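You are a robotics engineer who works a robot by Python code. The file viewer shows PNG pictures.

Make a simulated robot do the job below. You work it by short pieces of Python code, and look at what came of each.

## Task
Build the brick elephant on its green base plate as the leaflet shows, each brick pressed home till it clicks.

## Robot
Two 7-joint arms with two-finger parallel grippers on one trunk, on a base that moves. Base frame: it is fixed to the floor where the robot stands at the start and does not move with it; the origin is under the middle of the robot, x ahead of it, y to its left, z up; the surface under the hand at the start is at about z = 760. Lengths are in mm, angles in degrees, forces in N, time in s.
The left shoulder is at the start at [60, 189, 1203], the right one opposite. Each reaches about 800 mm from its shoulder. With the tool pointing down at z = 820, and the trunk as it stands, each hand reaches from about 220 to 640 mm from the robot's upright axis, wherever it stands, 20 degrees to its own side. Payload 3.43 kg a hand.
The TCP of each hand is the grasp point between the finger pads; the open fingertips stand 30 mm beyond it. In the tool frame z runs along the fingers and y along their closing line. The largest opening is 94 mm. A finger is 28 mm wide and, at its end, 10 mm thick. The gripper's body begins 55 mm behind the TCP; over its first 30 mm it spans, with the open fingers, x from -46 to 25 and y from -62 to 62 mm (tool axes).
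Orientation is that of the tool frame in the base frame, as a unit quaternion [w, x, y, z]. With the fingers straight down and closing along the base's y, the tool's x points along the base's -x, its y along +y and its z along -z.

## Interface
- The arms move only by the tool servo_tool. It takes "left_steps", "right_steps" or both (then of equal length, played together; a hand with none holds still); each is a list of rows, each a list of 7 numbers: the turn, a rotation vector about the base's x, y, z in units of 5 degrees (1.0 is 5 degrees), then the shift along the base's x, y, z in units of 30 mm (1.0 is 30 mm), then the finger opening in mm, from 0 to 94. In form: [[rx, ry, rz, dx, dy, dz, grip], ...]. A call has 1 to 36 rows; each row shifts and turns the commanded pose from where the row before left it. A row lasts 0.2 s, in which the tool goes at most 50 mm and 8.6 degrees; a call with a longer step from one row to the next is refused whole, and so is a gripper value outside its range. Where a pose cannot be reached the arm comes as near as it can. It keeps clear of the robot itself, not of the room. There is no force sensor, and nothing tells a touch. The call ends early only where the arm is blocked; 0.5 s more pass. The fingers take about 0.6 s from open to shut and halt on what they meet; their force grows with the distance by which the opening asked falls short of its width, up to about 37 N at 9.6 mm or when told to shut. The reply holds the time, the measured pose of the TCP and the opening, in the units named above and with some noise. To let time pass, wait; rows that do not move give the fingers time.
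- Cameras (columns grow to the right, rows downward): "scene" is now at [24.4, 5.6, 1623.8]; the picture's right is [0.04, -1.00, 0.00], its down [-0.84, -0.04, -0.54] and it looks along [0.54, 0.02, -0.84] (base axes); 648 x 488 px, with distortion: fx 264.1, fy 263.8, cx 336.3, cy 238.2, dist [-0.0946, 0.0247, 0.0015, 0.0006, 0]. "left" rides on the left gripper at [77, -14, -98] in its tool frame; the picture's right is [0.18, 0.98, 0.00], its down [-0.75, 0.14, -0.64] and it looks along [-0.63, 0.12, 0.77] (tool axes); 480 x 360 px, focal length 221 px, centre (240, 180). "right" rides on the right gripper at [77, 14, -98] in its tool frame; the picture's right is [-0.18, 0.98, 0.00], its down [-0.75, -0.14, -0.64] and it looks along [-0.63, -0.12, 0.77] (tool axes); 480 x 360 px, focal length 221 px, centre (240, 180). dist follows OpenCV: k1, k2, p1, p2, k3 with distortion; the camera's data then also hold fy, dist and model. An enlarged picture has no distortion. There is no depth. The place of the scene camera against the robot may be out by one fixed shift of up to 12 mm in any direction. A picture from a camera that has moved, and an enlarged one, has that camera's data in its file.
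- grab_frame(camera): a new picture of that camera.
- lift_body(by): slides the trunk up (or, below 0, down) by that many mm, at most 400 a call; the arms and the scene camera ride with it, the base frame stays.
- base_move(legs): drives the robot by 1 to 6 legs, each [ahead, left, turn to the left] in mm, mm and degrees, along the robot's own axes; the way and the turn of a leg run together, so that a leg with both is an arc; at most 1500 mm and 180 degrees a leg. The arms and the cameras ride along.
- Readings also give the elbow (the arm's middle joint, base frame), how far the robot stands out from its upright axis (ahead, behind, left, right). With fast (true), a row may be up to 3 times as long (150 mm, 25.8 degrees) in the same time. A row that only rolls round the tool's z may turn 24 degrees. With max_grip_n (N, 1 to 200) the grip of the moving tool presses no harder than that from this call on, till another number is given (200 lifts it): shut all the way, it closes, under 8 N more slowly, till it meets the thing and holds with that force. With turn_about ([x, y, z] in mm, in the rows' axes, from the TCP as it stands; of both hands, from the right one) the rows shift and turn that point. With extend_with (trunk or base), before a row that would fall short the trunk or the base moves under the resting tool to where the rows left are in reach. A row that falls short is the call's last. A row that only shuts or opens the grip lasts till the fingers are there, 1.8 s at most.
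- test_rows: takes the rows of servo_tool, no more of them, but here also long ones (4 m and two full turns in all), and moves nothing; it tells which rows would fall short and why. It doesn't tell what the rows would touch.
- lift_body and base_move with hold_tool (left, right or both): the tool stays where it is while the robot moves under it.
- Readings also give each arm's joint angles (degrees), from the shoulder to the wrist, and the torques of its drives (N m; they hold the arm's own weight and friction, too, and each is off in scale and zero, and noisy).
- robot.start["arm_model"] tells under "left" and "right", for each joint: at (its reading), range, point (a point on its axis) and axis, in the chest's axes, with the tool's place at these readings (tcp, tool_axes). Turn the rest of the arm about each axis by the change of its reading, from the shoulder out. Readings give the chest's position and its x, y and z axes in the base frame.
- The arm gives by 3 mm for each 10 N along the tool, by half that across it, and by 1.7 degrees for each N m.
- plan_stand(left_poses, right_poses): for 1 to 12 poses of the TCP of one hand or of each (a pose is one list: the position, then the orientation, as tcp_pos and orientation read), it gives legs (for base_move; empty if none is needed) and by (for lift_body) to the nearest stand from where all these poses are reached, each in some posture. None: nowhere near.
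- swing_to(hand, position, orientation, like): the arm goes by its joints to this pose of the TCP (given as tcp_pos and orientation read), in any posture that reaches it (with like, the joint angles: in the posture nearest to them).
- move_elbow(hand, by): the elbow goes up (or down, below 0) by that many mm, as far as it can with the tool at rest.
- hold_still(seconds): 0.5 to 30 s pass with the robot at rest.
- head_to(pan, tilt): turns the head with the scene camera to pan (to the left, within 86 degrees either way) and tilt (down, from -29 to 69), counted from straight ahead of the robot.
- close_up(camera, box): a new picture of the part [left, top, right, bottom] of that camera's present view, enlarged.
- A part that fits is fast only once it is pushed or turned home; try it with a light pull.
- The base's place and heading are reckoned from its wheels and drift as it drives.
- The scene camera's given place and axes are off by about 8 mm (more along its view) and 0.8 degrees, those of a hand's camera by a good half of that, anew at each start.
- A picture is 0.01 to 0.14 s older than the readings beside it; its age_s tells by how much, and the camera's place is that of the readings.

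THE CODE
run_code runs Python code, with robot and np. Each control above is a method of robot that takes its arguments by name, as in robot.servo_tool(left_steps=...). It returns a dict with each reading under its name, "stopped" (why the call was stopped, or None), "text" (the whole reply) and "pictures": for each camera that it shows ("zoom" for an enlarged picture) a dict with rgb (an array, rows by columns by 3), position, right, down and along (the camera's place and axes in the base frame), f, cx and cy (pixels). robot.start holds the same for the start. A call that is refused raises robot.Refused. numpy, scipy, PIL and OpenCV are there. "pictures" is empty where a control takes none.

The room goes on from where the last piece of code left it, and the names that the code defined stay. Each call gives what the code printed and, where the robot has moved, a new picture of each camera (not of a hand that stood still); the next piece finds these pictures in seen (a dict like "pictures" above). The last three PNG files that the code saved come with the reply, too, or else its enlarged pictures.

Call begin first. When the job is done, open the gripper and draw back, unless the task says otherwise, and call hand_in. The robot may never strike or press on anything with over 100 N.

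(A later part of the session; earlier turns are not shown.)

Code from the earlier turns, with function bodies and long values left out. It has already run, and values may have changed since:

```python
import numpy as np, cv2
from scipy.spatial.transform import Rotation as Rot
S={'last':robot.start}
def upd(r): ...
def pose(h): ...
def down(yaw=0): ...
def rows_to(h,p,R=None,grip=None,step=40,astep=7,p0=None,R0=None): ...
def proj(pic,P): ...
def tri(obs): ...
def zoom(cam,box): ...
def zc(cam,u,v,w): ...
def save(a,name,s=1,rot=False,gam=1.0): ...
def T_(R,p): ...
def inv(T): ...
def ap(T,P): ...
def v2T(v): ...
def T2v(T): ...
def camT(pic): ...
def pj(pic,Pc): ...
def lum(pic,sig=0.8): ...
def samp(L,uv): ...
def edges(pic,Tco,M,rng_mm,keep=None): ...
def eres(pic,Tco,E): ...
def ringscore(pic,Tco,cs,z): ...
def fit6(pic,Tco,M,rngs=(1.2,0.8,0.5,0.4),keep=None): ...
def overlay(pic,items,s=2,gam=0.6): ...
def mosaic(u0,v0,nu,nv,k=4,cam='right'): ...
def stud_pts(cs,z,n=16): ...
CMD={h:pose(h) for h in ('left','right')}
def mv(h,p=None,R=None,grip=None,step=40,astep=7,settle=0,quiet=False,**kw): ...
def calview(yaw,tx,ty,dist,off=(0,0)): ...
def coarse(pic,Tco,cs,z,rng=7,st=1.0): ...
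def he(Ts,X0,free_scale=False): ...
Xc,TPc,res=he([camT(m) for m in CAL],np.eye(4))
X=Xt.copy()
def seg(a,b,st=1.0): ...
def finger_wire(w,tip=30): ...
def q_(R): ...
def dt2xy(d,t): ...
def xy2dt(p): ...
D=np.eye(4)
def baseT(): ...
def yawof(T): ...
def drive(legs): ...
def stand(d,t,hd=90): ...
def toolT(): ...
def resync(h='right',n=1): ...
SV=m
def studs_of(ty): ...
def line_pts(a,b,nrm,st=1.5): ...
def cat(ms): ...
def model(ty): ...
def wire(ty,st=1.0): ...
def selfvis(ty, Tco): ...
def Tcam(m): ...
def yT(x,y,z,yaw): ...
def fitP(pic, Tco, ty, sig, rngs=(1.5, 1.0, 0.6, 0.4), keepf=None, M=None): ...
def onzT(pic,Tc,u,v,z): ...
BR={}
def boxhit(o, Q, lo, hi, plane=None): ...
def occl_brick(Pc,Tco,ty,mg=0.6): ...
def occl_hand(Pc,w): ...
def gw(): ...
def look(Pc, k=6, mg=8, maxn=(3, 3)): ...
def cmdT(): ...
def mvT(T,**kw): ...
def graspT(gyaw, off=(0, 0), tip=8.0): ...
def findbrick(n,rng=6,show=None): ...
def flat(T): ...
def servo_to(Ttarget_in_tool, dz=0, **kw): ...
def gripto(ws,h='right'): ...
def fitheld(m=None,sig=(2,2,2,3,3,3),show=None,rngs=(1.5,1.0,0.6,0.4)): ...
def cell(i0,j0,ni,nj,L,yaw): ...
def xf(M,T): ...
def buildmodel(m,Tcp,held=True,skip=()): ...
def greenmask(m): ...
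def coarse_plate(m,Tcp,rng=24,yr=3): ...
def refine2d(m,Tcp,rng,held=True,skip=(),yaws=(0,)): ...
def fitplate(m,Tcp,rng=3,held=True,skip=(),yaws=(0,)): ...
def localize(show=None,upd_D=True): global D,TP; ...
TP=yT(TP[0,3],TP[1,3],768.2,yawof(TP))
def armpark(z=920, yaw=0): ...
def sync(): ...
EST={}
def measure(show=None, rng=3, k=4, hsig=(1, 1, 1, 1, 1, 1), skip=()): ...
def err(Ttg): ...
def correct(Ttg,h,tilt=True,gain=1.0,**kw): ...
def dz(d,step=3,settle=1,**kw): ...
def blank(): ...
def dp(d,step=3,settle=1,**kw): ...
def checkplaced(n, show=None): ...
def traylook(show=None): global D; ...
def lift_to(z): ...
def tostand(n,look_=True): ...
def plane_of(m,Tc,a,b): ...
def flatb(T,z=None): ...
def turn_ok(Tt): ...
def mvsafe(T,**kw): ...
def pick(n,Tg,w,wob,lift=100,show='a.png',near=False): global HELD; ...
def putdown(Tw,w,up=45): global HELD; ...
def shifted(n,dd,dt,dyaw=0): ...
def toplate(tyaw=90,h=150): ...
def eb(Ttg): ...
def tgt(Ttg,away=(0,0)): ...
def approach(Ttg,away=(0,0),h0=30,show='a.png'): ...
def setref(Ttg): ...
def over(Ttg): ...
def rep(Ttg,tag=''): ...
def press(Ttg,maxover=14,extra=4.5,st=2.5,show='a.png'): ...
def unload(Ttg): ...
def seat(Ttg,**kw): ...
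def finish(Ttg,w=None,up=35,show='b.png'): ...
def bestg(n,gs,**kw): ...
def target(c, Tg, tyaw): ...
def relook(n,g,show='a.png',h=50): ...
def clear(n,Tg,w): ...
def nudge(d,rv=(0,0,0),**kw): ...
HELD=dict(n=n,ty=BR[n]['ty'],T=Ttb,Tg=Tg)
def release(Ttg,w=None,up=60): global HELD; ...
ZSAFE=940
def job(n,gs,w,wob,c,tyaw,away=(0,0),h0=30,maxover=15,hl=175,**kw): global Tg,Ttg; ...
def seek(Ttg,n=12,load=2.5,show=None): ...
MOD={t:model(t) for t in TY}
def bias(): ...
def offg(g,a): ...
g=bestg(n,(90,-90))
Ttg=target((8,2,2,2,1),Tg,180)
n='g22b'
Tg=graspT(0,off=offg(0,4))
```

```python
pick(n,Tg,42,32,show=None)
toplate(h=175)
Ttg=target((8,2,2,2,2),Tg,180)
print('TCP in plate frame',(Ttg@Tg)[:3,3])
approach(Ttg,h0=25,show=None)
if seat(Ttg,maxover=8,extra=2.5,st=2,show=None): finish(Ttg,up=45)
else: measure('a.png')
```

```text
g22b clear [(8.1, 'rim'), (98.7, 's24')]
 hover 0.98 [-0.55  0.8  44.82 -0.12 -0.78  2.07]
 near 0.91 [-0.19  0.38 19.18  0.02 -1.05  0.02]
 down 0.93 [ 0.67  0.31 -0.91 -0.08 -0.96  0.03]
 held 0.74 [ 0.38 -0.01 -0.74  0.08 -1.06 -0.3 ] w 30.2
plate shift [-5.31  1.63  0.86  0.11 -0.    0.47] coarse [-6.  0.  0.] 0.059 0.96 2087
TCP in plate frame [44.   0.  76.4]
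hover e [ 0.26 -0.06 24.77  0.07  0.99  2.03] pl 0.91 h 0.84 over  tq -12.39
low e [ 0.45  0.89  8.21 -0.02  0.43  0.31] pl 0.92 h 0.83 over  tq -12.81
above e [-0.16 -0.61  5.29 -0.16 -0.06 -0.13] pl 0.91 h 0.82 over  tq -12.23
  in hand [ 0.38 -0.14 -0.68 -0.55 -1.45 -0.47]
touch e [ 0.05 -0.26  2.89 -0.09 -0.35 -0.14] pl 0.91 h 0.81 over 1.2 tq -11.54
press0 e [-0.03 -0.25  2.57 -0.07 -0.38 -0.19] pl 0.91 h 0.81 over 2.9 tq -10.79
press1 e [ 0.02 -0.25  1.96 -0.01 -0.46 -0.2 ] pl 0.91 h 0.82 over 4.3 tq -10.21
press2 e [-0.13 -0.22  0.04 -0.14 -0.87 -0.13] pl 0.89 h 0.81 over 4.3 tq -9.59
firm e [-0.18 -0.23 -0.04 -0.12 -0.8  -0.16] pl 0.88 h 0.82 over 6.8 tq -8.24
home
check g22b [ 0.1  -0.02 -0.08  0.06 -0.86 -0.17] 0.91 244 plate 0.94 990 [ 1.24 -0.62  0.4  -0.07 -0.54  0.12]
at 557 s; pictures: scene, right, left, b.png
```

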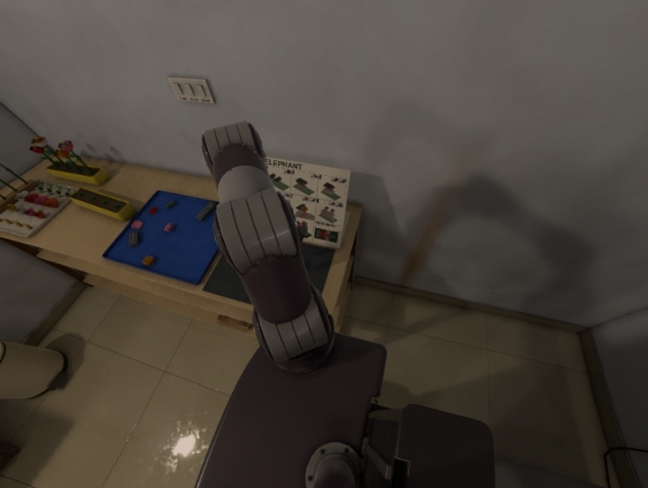

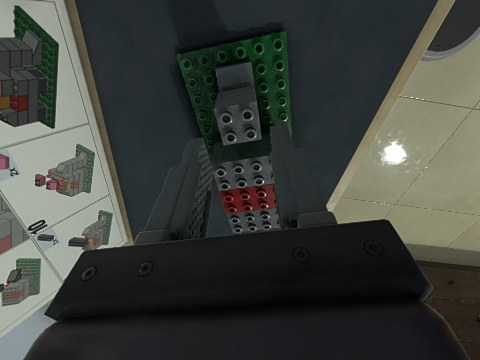

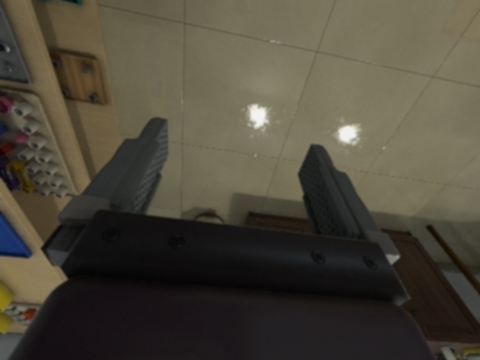

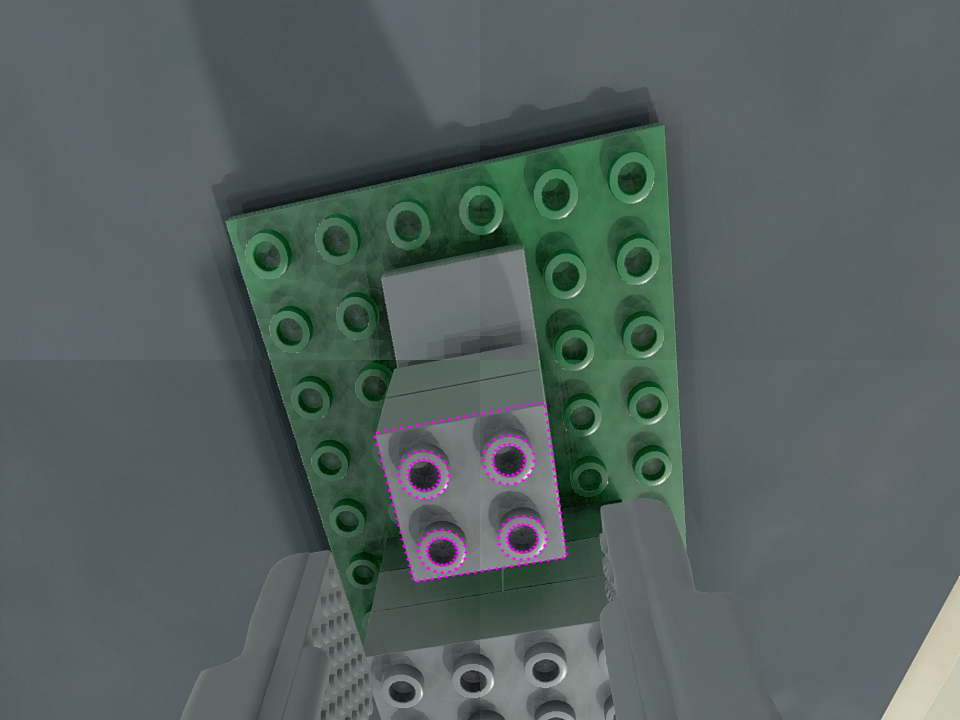

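```python
def sync():
    CMD['right']=pose('right')
lift_to(930); sync()
print((pose('right')[1]*down(0).inv()).as_euler('xyz',degrees=True))
def sideT(i,j,z,yaw,tilt):
    return D@TP@T_(Rot.from_euler('z',yaw,degrees=True)*Rot.from_euler('y',-tilt,degrees=True)*down(0),[i,j,z])
mvsafe(sideT(10,-70,140,90,0))
T=sideT(15,-80,75,90,35)
print(robot.test_rows(right_steps=rows_to('right',T[:3,3],Rot.from_matrix(T[:3,:3]),None,40,7,*CMD['right']))['text'])
```

```text
[ -0.3    1.92 106.09]
every row is in reach
at 560 s; pictures: scene, right
```

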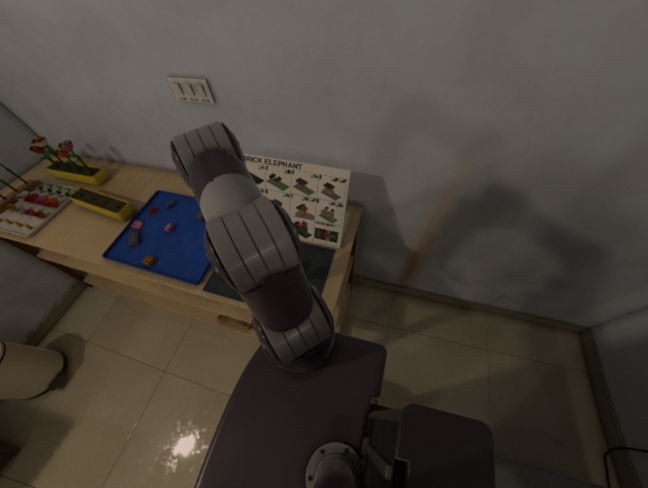

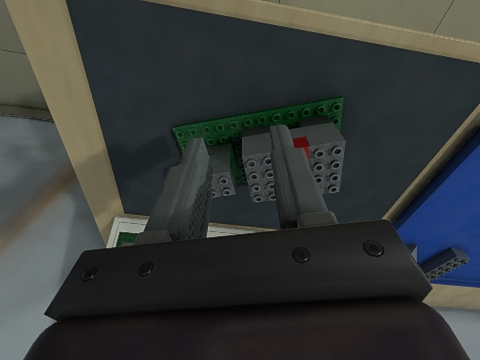

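```python
mvT(T,grip=94,step=25,settle=2)
m=mosaic(160,60,2,3,6); save(m['rgb'],'a.png',1.3,rot=True,gam=0.6)
```

```text
at 563 s; pictures: scene, right, a.png
```

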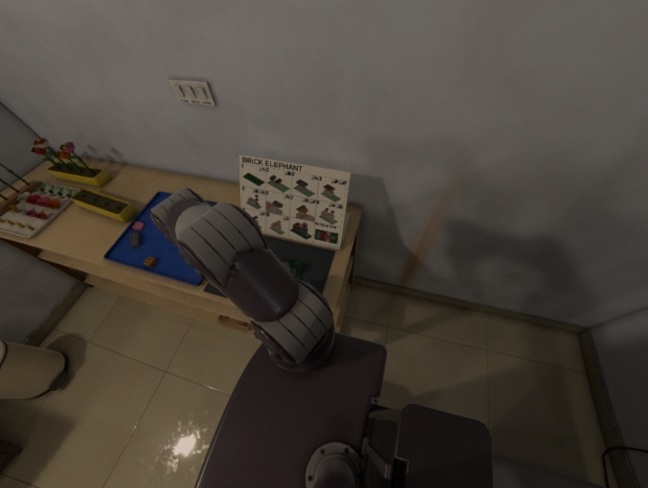

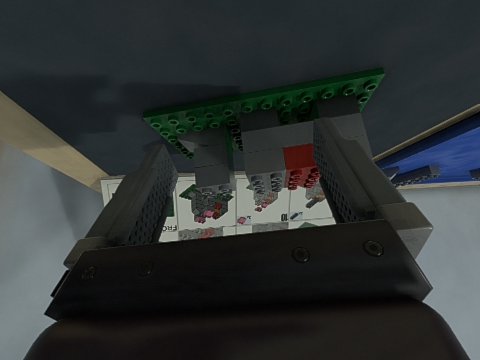

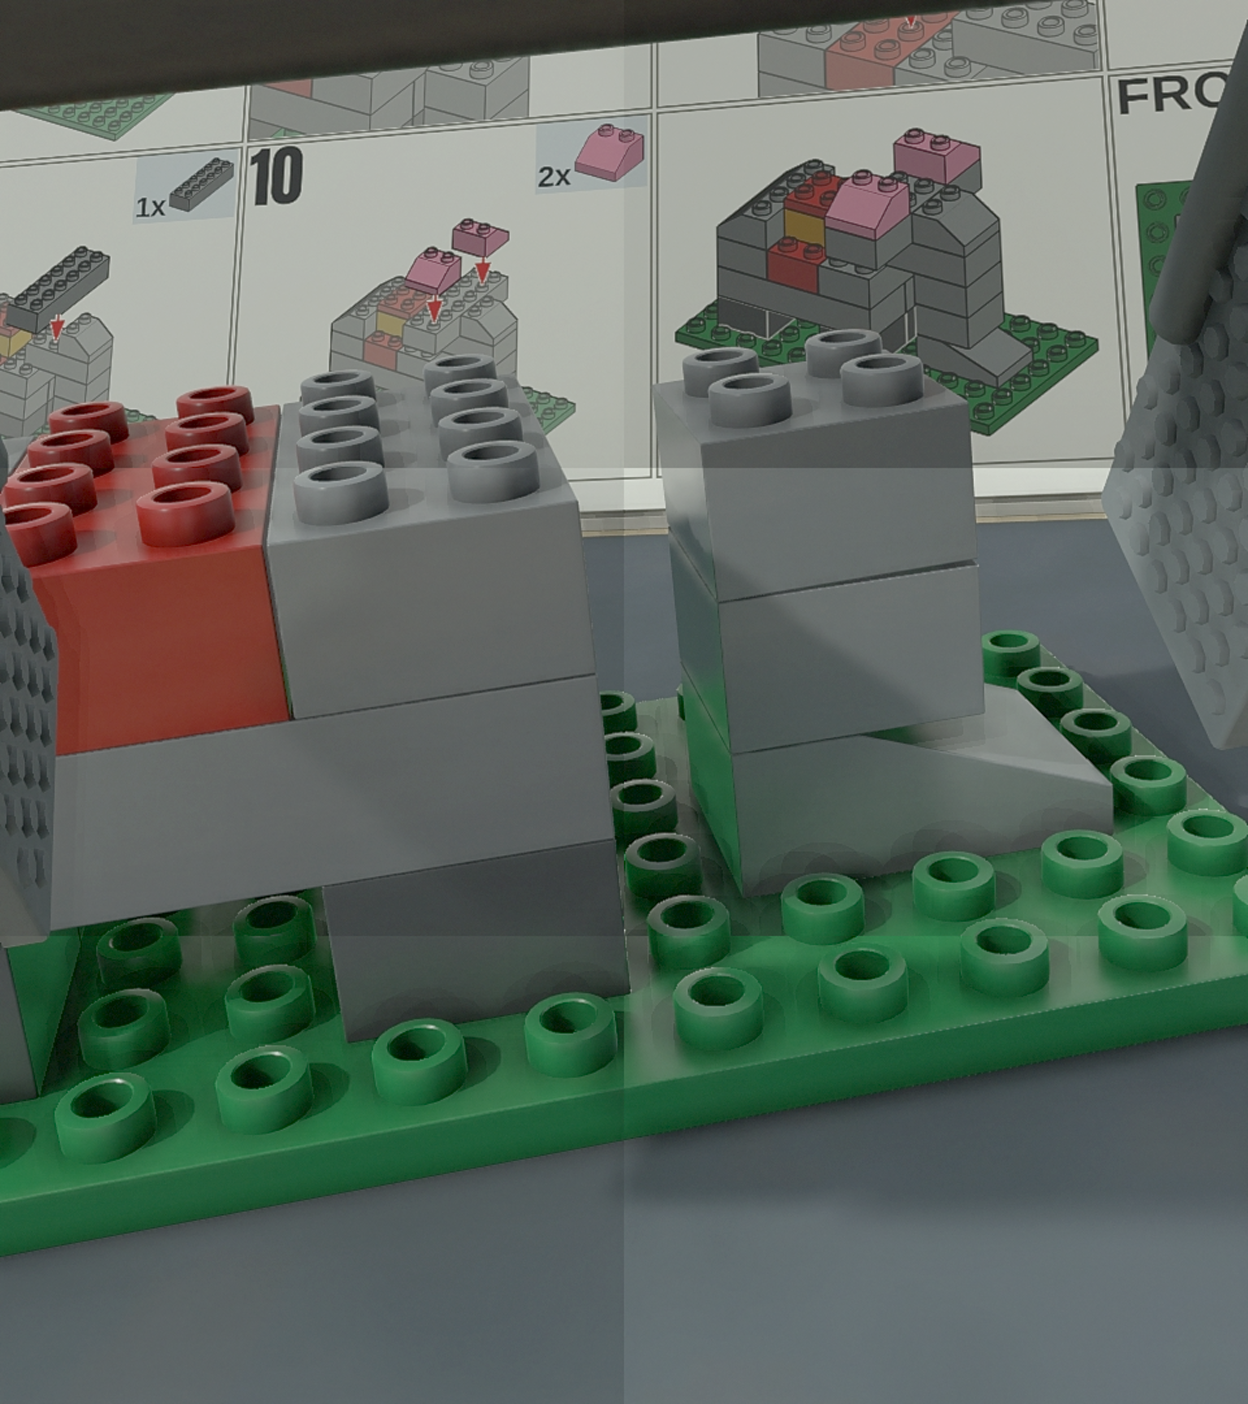

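```python
def toolerr(Tpt_target):
    Tpt=EST['Tpt']; return np.r_[Tpt[:3,3]-Tpt_target[:3,3],Rot.from_matrix(Tpt[:3,:3]@Tpt_target[:3,:3].T).as_rotvec(degrees=True)]
def level():
    # turn the commanded pose so that the measured tool stands upright
    zt=pose('right')[1].apply([0,0,1]); rv=np.cross(zt,[0,0,-1])
    return Rot.from_rotvec(rv)
def tap(i,j,ztop,yaw,ov,w=0,hi=None,show=None):
    Tt=T_(down(yaw),[i,j,ztop+29.8])
    T=D@TP@yT(0,0,14,0)@Tt; Th=T.copy(); Th[2,3]=max(T[2,3],CMD['right'][0][2] if hi is None else hi)
    mvsafe(flat(Th),grip=w,quiet=True); mvT(flat(T),settle=3,quiet=True)
    measure(rng=4); e=toolerr(Tt); print('tap hover',e,EST['q']['inl']); assert EST['q']['inl']>0.6
    Rw=(D@TP)[:3,:3]
    mv('right',CMD['right'][0]+Rw@(np.array([0,0,3])-e[:3]),Rot.from_rotvec([0,0,-e[5]],degrees=True)*Rot.from_rotvec(level().as_rotvec()*0.7)*CMD['right'][1],step=6,settle=2,quiet=True)
    measure(); e=toolerr(Tt); print('tap near',e)
    dp([-e[0]*.5,-e[1]*.5,-e[2]-1.0],step=2)
    dz(-(ov-1),step=2,settle=3); measure(show); print('tap pressed',toolerr(Tt),S['last']['right_joint torques'][1])
    dz(ov+1,step=3,settle=0); dz(25,step=12)
def sidelook(i,yaw=90,z=75,dist=80,name='a.png',tilt=35,j=0,s=1.3,box=(160,60,2,3)):
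    c,s_=np.cos(np.radians(yaw)),np.sin(np.radians(yaw))
    lift_to(ZSAFE); sync()
    mvsafe(sideT(i-dist*c,j-dist*s_,max(z+60,CMD['right'][0][2]-768),yaw,0),grip=94,quiet=True)
    mvT(sideT(i-dist*c,j-dist*s_,z,yaw,tilt),step=25,settle=2,quiet=True)
    m=mosaic(*box,6); save(m['rgb'],name,s,rot=True,gam=0.6)
    mvT(sideT(i-dist*c,j-dist*s_,max(z+60,ZSAFE-768),yaw,0),step=25,settle=1,quiet=True); sync()
    return m
mvT(sideT(10,-80,160,90,0),step=25,settle=2); sync()
tap(47,0,57.6+4.4,90,8,show='b.png')
m=sidelook(25,s=1.2)
```

```text
tap hover [ 0.96 -0.73 12.88  0.07  0.09 -0.06] 0.94
tap near [-0.08  0.65  2.58  0.04  0.08 -0.07]
tap pressed [ 0.33 -0.16 -0.62  0.16  0.08 -0.08] -7.64
at 577 s; pictures: scene, right, b.png, a.png
```

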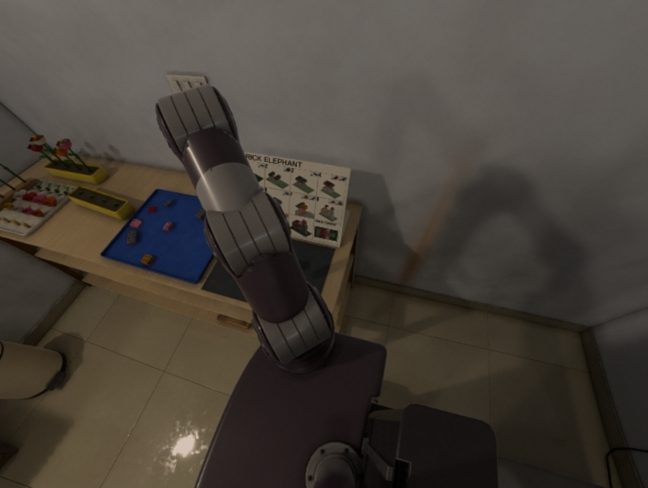

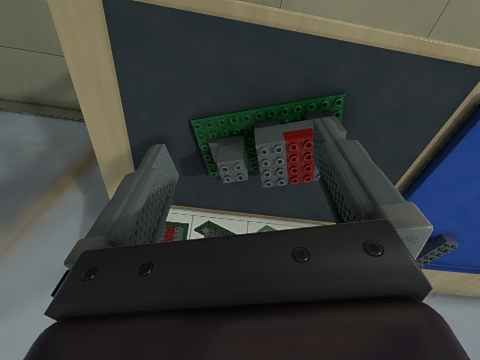

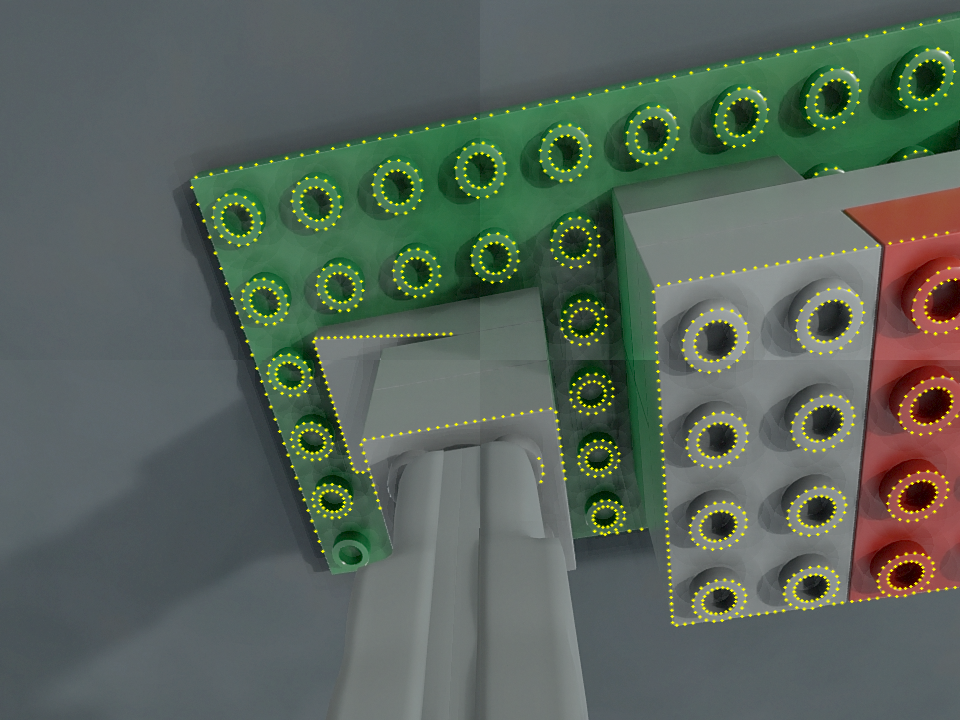

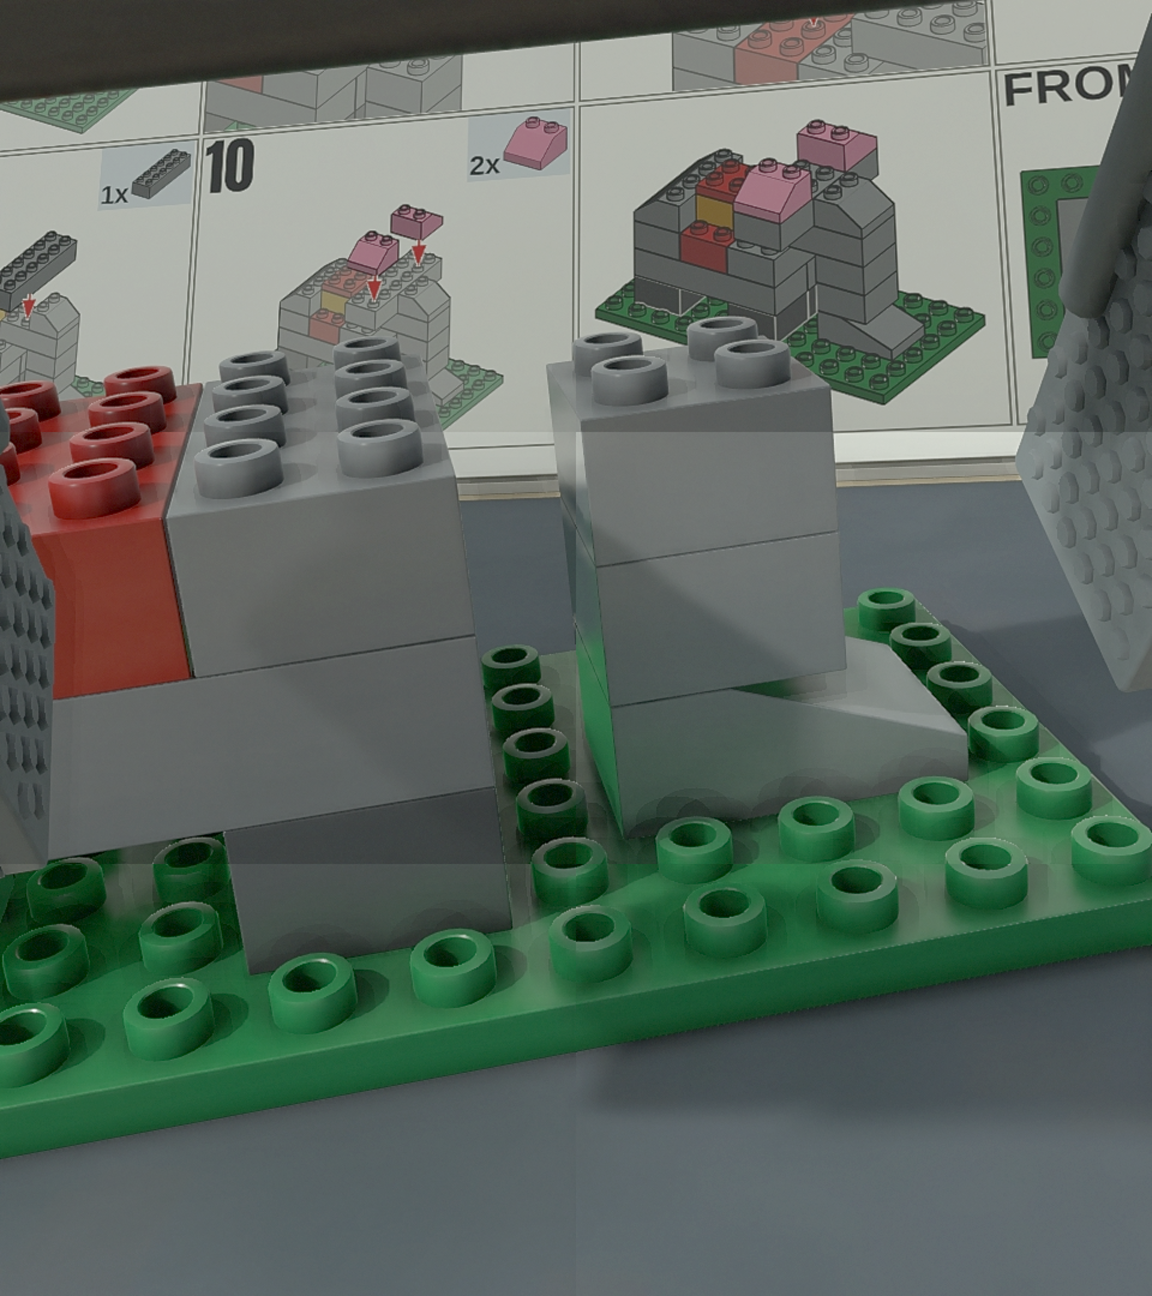

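```python
def lvl(g=0.7): return Rot.from_rotvec(level().as_rotvec()*g)
def correct(Ttg,h,gain=0.85,**kw):
    e=err(Ttg); Rw=(D@TP)[:3,:3]
    dR=Rot.from_rotvec([0,0,-e[5]*gain],degrees=True)*lvl(0.6)
    lever=CMD['right'][1].apply(HELD['T'][:3,3])
    d=Rw@((np.array([0,0,h])-e[:3])*np.array([gain,gain,1]))-(dR.apply(lever)-lever)
    return mv('right',CMD['right'][0]+d,dR*CMD['right'][1],**kw)
def seek(Ttg,n=12,load=2.5,show=None):
    e=eb(Ttg); nudge([-e[0]*.7,-e[1]*.7,4.2-e[2]-load],[0,0,-0.6*e[5]]); measure(); rep(Ttg,'touch')
    for k in range(n):
        e=eb(Ttg); r_=np.hypot(e[0],e[1])
        if (e[2]<3.4 or (e[2]<3.85 and r_<0.2)) and np.abs(e[3:5]).max()<1.5: return True
        if r_>0.2: d=-e[:2]/r_*min(0.8,r_+0.2)
        else: d=0.6*np.array([np.cos(k*2.4),np.sin(k*2.4)])
        nudge([d[0],d[1],-0.3 if over(Ttg)<3.5 else 0],[0,0,-0.7*e[5] if abs(e[5])>0.2 else 0]); measure(show); rep(Ttg,'seek%d'%k)
    return eb(Ttg)[2]<3.4
def servo_to(Ttarget_in_tool,dz=0,**kw):
    Tn=toolT(); Tw=Tn@Ttarget_in_tool
    d=Tw[:3,3]-Tn[:3,3]; dyaw=(yawof(Tw)-yawof(Tn)+180)%360-180
    p,R=CMD['right']
    return mv('right',p+d+[0,0,dz],Rot.from_euler('z',dyaw,degrees=True)*lvl(0.6)*R,**kw),d,dyaw
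tap(3,0,57.6+4.4,180,13,w=38)
n='g24c'; tostand(n)
Tg=graspT(bestg(n,(0,180))); pick(n,Tg,42,32,show=None)
ZSAFE=960
toplate(h=190)
Ttg=target((6,2,4,2,3),Tg,180)
approach(Ttg,h0=20)
```

```text
tap hover [ 0.83  0.49 13.44  0.03 -0.25 -0.37] 0.95
tap near [ 0.01  0.7   2.91 -0.48  0.23  0.1 ]
tap pressed [-0.15  0.21 -0.46  0.12  0.27  0.16] -2.61
tray drift [0.26 0.   3.   0.  ] next [ 0.15  6.    5.   -1.  ] 257
g24c clear [(37.3, 'p1'), (39.2, 'rim')]
 hover 0.97 [-0.17  0.02 43.69  0.1  -0.09 -0.13]
 near 0.99 [ 0.62  0.05 19.49  0.01 -0.28  0.35]
 down 0.99 [-0.35 -0.47 -0.23 -0.27  0.01 -0.03]
 held 0.95 [-0.77 -0.14 -0.26 -0.42 -0.45 -0.01] w 30.3
plate shift [-4.2   2.88 -0.03 -0.12  0.03  1.11] coarse [-2.03  1.96  1.  ] 0.058 0.97 1918
hover e [-0.64 -0.81 20.44 -0.39  0.88  0.02] pl 0.91 h 0.87 over  tq -12.6
low e [ 0.16  0.04  8.09 -0.3   1.03  0.03] pl 0.94 h 0.87 over  tq -13.14
above e [ 0.59  0.08  4.95 -0.31  0.99  0.02] pl 0.94 h 0.88 over  tq -13.48
  in hand [-0.61 -0.04 -0.54 -0.28 -0.39 -0.03]
at 617 s; pictures: scene, right, left, a.png
```

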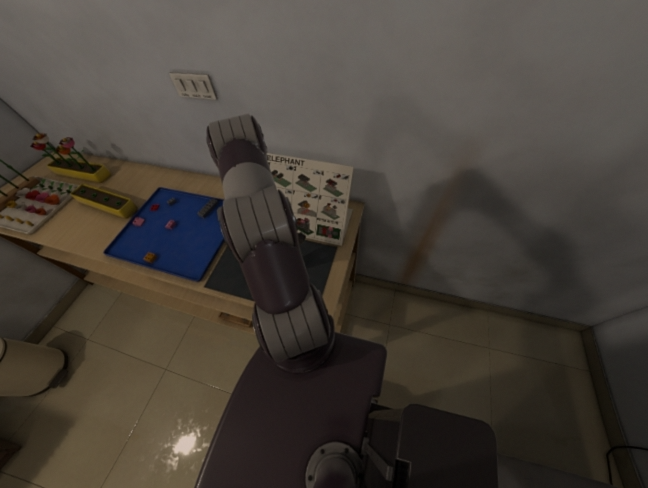

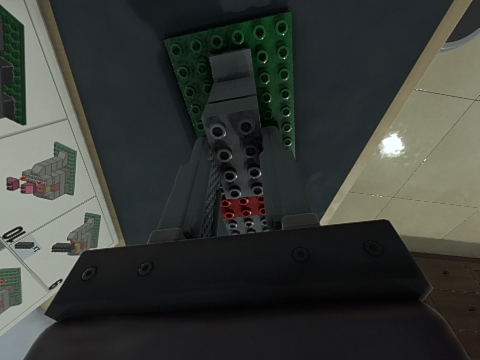

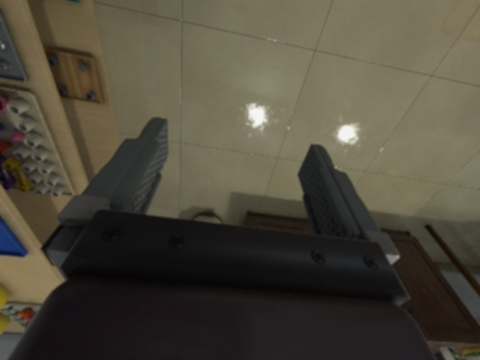

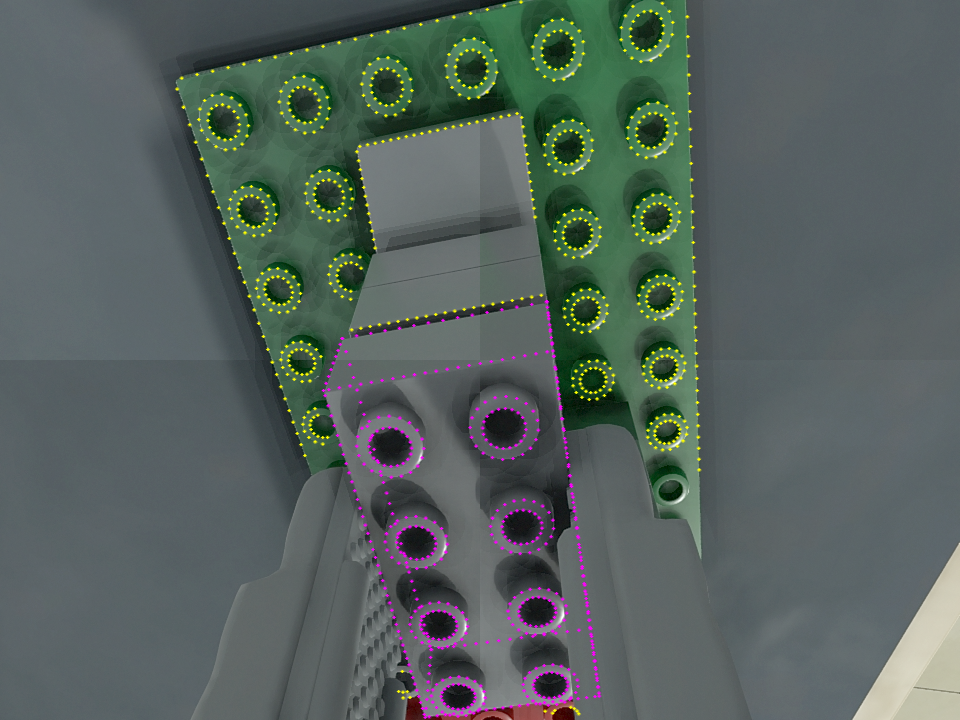

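```python
def camnow(m):
    # camera pose: mean of the TCP reading and the picture's own data
    A=toolT()@X; B=camT(m)@Xc
    rv=Rot.from_matrix(A[:3,:3].T@B[:3,:3]).as_rotvec()/2
    A[:3,:3]=A[:3,:3]@Rot.from_rotvec(rv).as_matrix(); return A
def fitplate(m,Tcp,rng=3,held=True,skip=(),yaws=(0,),ts=0.008):
    if rng: Tcp=refine2d(m,Tcp,rng,held,skip,yaws)
    M=buildmodel(m,Tcp,held,skip)
    Tcp,q=fitP(m,Tcp,None,[3,3,3,ts,ts,2],(1.3,0.9,0.5,0.4),M=M); q['M']=M
    return Tcp,q
def measure(show=None,rng=3,hsig=(1,1,1,1,1,1),skip=(),ts=0.008):
    m=mosaic(120,50,2,2,4); m['w']=gw()
    Tc=camnow(m); Tcp=inv(Tc)@D@TP
    qh=fitheld(m,sig=hsig) if HELD else None
    Tcp,q=fitplate(m,Tcp,rng,skip=skip,ts=ts)
    EST.update(m=m,Tcp=Tcp,q=q,qh=qh,Tpt=inv(X@Tcp))
    if HELD: EST['Tpb']=inv(Tcp)@inv(X)@HELD['T']
    if show:
        it=[(Tcp,q['M'][0],(255,255,0))]
        if HELD: it.append((inv(X)@HELD['T'],wire(HELD['ty']),(255,0,255)))
        save(overlay(m,it,1),show)
    return EST.get('Tpb')
measure(ts=1); rep(Ttg,'free'); measure('a.png'); rep(Ttg,'fixed'); print(np.degrees(level().as_rotvec()))
```

```text
free e [ 0.46  0.21  4.67 -0.44  0.95  0.03] pl 0.92 h 0.86 over  tq -13.48
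fixed e [ 0.28  0.12  4.76 -0.33  0.71 -0.04] pl 0.88 h 0.87 over  tq -13.48
[-0.23 -0.12 -0.  ]
at 617 s; pictures: a.png
```

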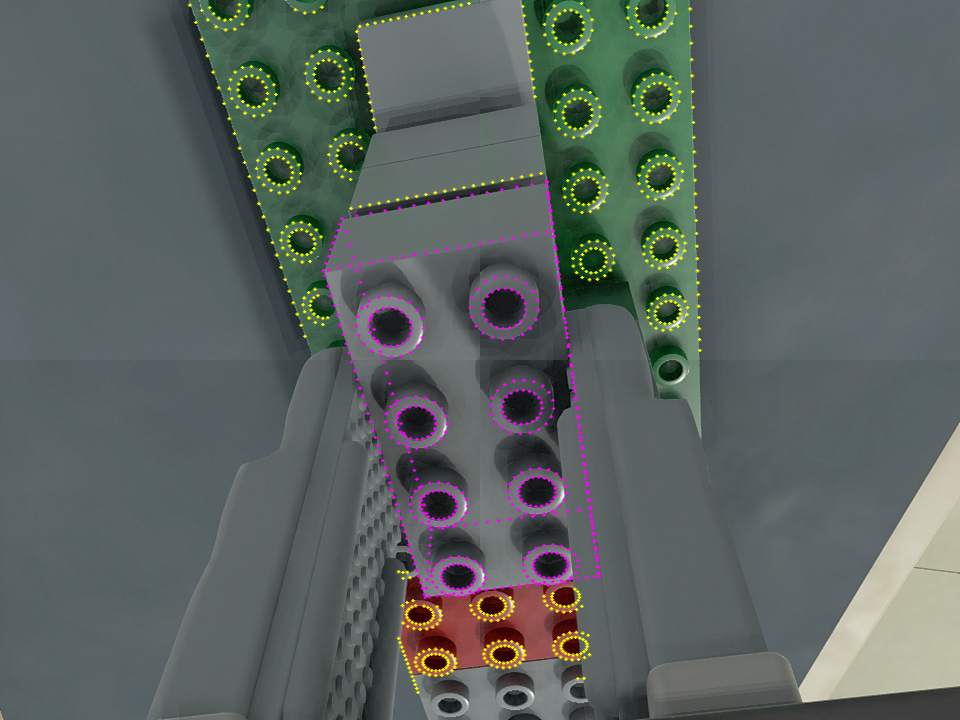

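```python
nudge([0,0,0.7],[0.1,-0.55,0]); measure(); rep(Ttg)
if seat(Ttg,maxover=12,extra=5,show=None): finish(Ttg,up=45)
else: measure('a.png')
```

```text
e [ 0.3   0.63  5.54 -0.26 -0.1   0.02] pl 0.9 h 0.87 over  tq -13.23
touch e [-0.2  -0.    3.   -0.22 -0.07  0.01] pl 0.92 h 0.87 over 1.3 tq -11.32
press0 e [-0.17 -0.01  2.85 -0.14 -0.02  0.01] pl 0.91 h 0.87 over 3.6 tq -10.31
press1 e [-0.23 -0.06  2.2   0.   -0.19 -0.04] pl 0.89 h 0.87 over 5.5 tq -8.8
press2 e [-0.22 -0.06 -0.15 -0.04  0.1  -0.01] pl 0.92 h 0.88 over 5.7 tq -8.0
firm e [-0.17 -0.06 -0.22 -0.01  0.22  0.01] pl 0.91 h 0.88 over 10.6 tq -4.17
home
check g24c [-0.14 -0.14 -0.27  0.16  0.05 -0.1 ] 0.94 440 plate 0.91 1139 [ 0.93  1.34  0.16  0.01 -0.    0.01]
at 626 s; pictures: scene, right, b.png
```

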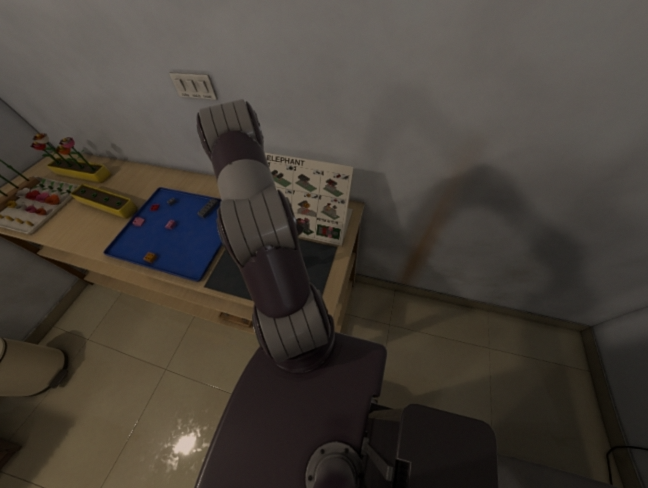

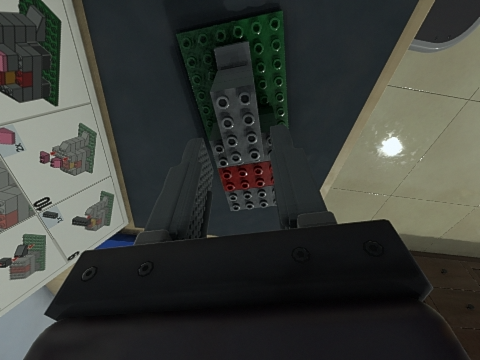

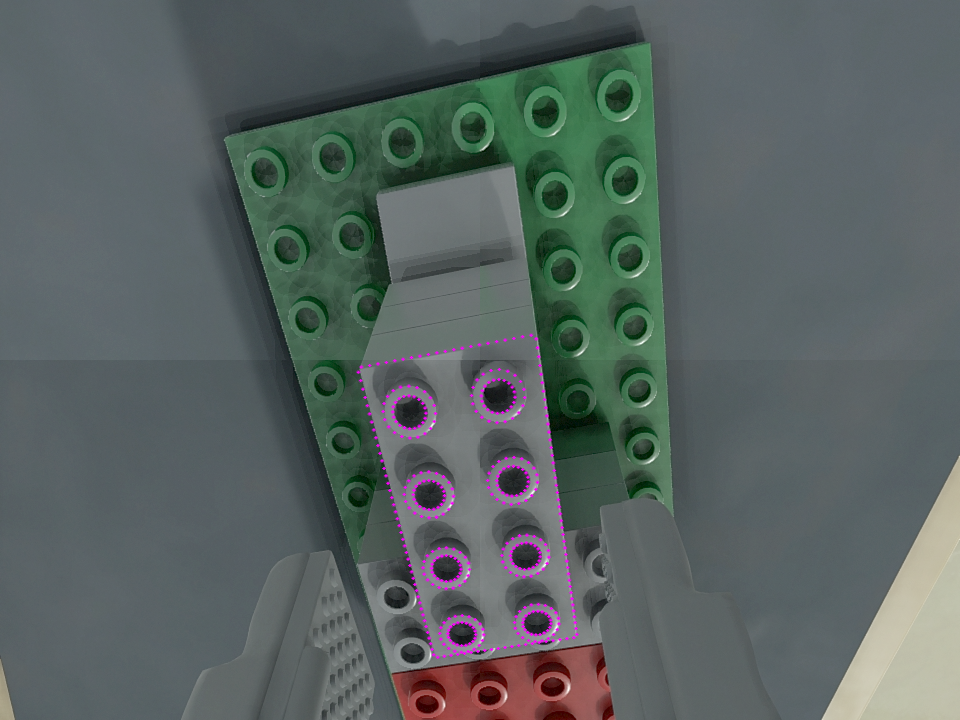

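```python
print('leaflet corner',xy2dt(onzT(SV,Tcam(SV),308,380,768)))
def traylook(show=None):
    global D
    Tc=toolT()@X; m=mosaic(80,0,2,2,3); m['w']=gw(); L=lum(m); H,W=L.shape
    Ms=cat([xf(tuple(a[MOD[b['ty']][3]==1][::2] for a in MOD[b['ty']]),b['T']) for b in BR.values() if b['where']=='tray'])
    Tcw=inv(Tc)@D; Pc=ap(Tcw,Ms[0]); uv=pj(m,Pc)
    ok=(uv[:,0]>20)&(uv[:,0]<W-20)&(uv[:,1]>20)&(uv[:,1]<H-20)&~occl_hand(Pc,m['w'])
    Pp=Ms[0][ok];Nn=Ms[2][ok]; c=Pp.mean(0); C=yT(c[0],c[1],0,0); res=[]
    for yw in ((-1,0,1) if ok.sum()>100 else (0,)):
      for dx in np.arange(-14,14.1,1.):
        for dy in np.arange(-14,14.1,1.):
            dT=C@yT(dx,dy,0,yw)@inv(C); T=Tcw@dT
            res.append((np.clip(samp(L,pj(m,ap(T,Pp+.9*Nn)))-samp(L,pj(m,ap(T,Pp-.8*Nn))),-.5,.5).mean(),dx,dy,yw))
    res.sort(reverse=True); b=res[0]; alt=[a for a in res if np.hypot(a[1]-b[1],a[2]-b[2])>8][0]
    print('tray drift',np.round(b,2),'next',np.round(alt,2),ok.sum())
    D=D@C@yT(b[1],b[2],0,b[3])@inv(C)
    return b[0],alt[0]
n='s24'; tostand(n)
Tg=graspT(0,off=(-2,0)); print(turn_ok(D@BR[n]['T']@Tg))
pick(n,Tg,76,64,show='b.png')
toplate(h=195)
Ttg=target((1,1,2,4,3),Tg,180); print(yawof(Ttg))
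approach(Ttg,h0=28)
```

```text
leaflet corner [308.53 171.44]
tray drift [0.45 2.   0.   0.  ] next [  0.28 -13.     7.     0.  ] 149
-120.74171187689488
s24 clear [(13.9, 'g26a'), (23.1, 'rim')]
 hover 0.99 [-0.2   1.33 44.28  0.01  0.11 -0.  ]
 near 0.99 [ 0.45 -0.51 18.72  0.02  0.05 -0.01]
 down 0.94 [ 0.18 -0.16 -0.53  0.05  0.06  0.02]
 held 0.8 [ 0.05  0.08 -0.75  0.23  0.12  0.06] w 62.4
plate shift [-5.94 -0.42 -0.47 -0.   -0.02  0.91] coarse [-6. -4.  0.] 0.073 0.94 2160
180.0
hover e [ 1.42 -0.91 28.21  0.06 -0.1  -0.16] pl 0.95 h 0.82 over  tq -13.81
low e [-0.99  0.    8.39  0.31 -0.28  0.37] pl 0.96 h 0.86 over  tq -14.1
above e [-0.21  0.39  5.53  0.27 -0.27 -0.11] pl 0.97 h 0.87 over  tq -14.24
  in hand [ 0.02  0.09 -0.73  0.17  0.11 -0.06]
at 663 s; pictures: scene, right, left, b.png, a.png
```

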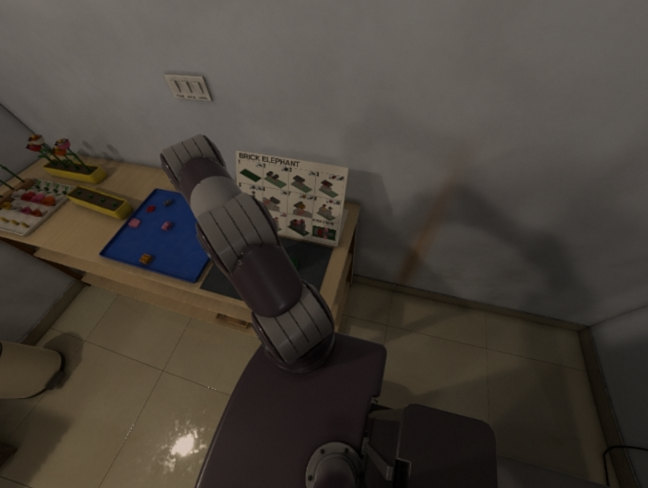

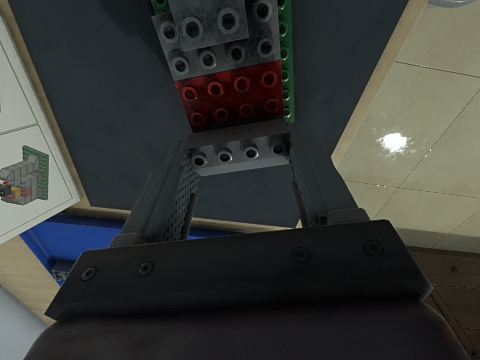

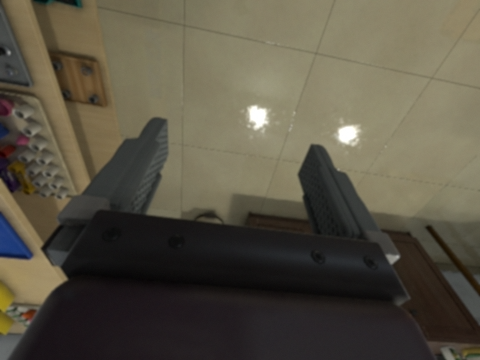

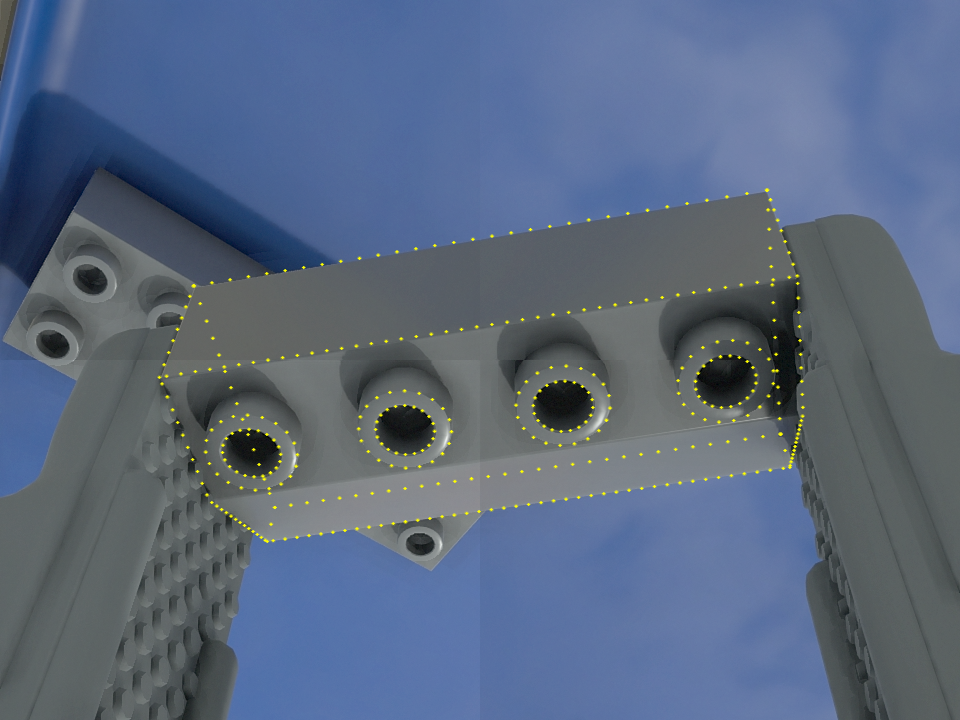

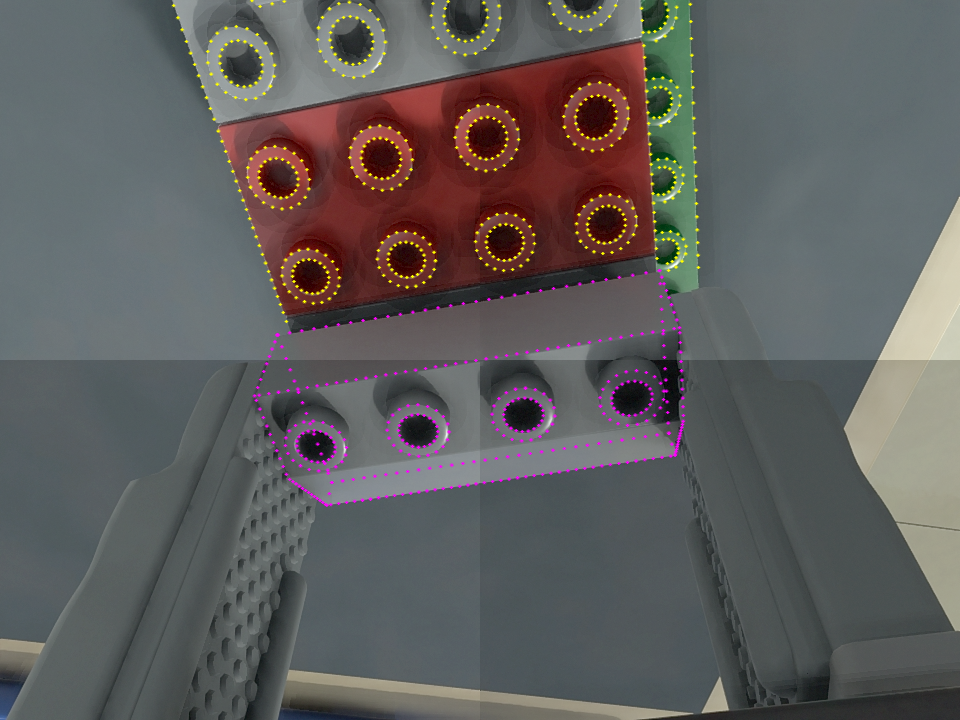

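```python
ok=seat(Ttg,maxover=15,show=None)
if ok:
    finish(Ttg,up=40,show='c.png')
    n='o'; tostand(n)
    g=bestg(n,(90,-90)); Tg=graspT(g,off=offg(g,-1.0)); pick(n,Tg,42,32,show=None)
    toplate(h=195)
    Ttg=target((3,2,2,2,3),Tg,180)
    approach(Ttg,away=(1.6,0),h0=31)
else: measure('a.png')
```

```text
touch e [-0.13  0.09  3.25  0.21  0.11 -0.06] pl 0.98 h 0.87 over 1.6 tq -13.36
press0 e [-0.13  0.1   3.07  0.3   0.17 -0.07] pl 0.98 h 0.87 over 3.9 tq -10.08
press1 e [-0.11  0.09  2.9   0.36  0.24 -0.06] pl 0.97 h 0.88 over 6.2 tq -9.44
press2 e [-0.12  0.1   2.7   0.43  0.29 -0.06] pl 0.98 h 0.87 over 8.5 tq -7.32
press3 e [-0.14  0.12 -0.12  0.3   0.24 -0.07] pl 0.96 h 0.87 over 8.2 tq -8.73
firm e [-0.16  0.11 -0.22  0.18  0.26 -0.04] pl 0.97 h 0.88 over 12.6 tq -4.83
home
check s24 [-0.2   0.07 -0.41  0.13  0.04 -0.06] 0.99 290 plate 0.98 947 [-0.99 -0.7   0.68  0.   -0.01  0.09]
tray drift [ 0.39  2.   -2.    0.  ] next [  0.29 -13.     4.     0.  ] 183
o clear [(19.6, 'rim'), (129.8, 'p2')]
 hover 0.99 [ 3.22  2.2  44.28 -0.25 -0.02  0.36]
 near 0.99 [-0.42 -0.24 18.56 -0.14  0.1   0.01]
 down 0.98 [-0.45 -0.2   0.73 -0.13  0.05 -0.01]
 held 0.83 [-0.57 -0.15  0.57 -0.34 -0.15 -0.09] w 30.5
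plate shift [ -8.14 -10.9   -0.25   0.    -0.     0.73] coarse [ -6. -10.   0.] 0.337 0.16 2136
Traceback (most recent call last):
  File "code74", line 7, in <module>
    toplate(h=195)
    ~~~~~~~^^^^^^^
  File "code44", line 6, in toplate
    q=localize(); assert q['inl']>0.6
                         ^^^^^^^^^^^^
AssertionError
at 694 s; pictures: scene, right, c.png
```

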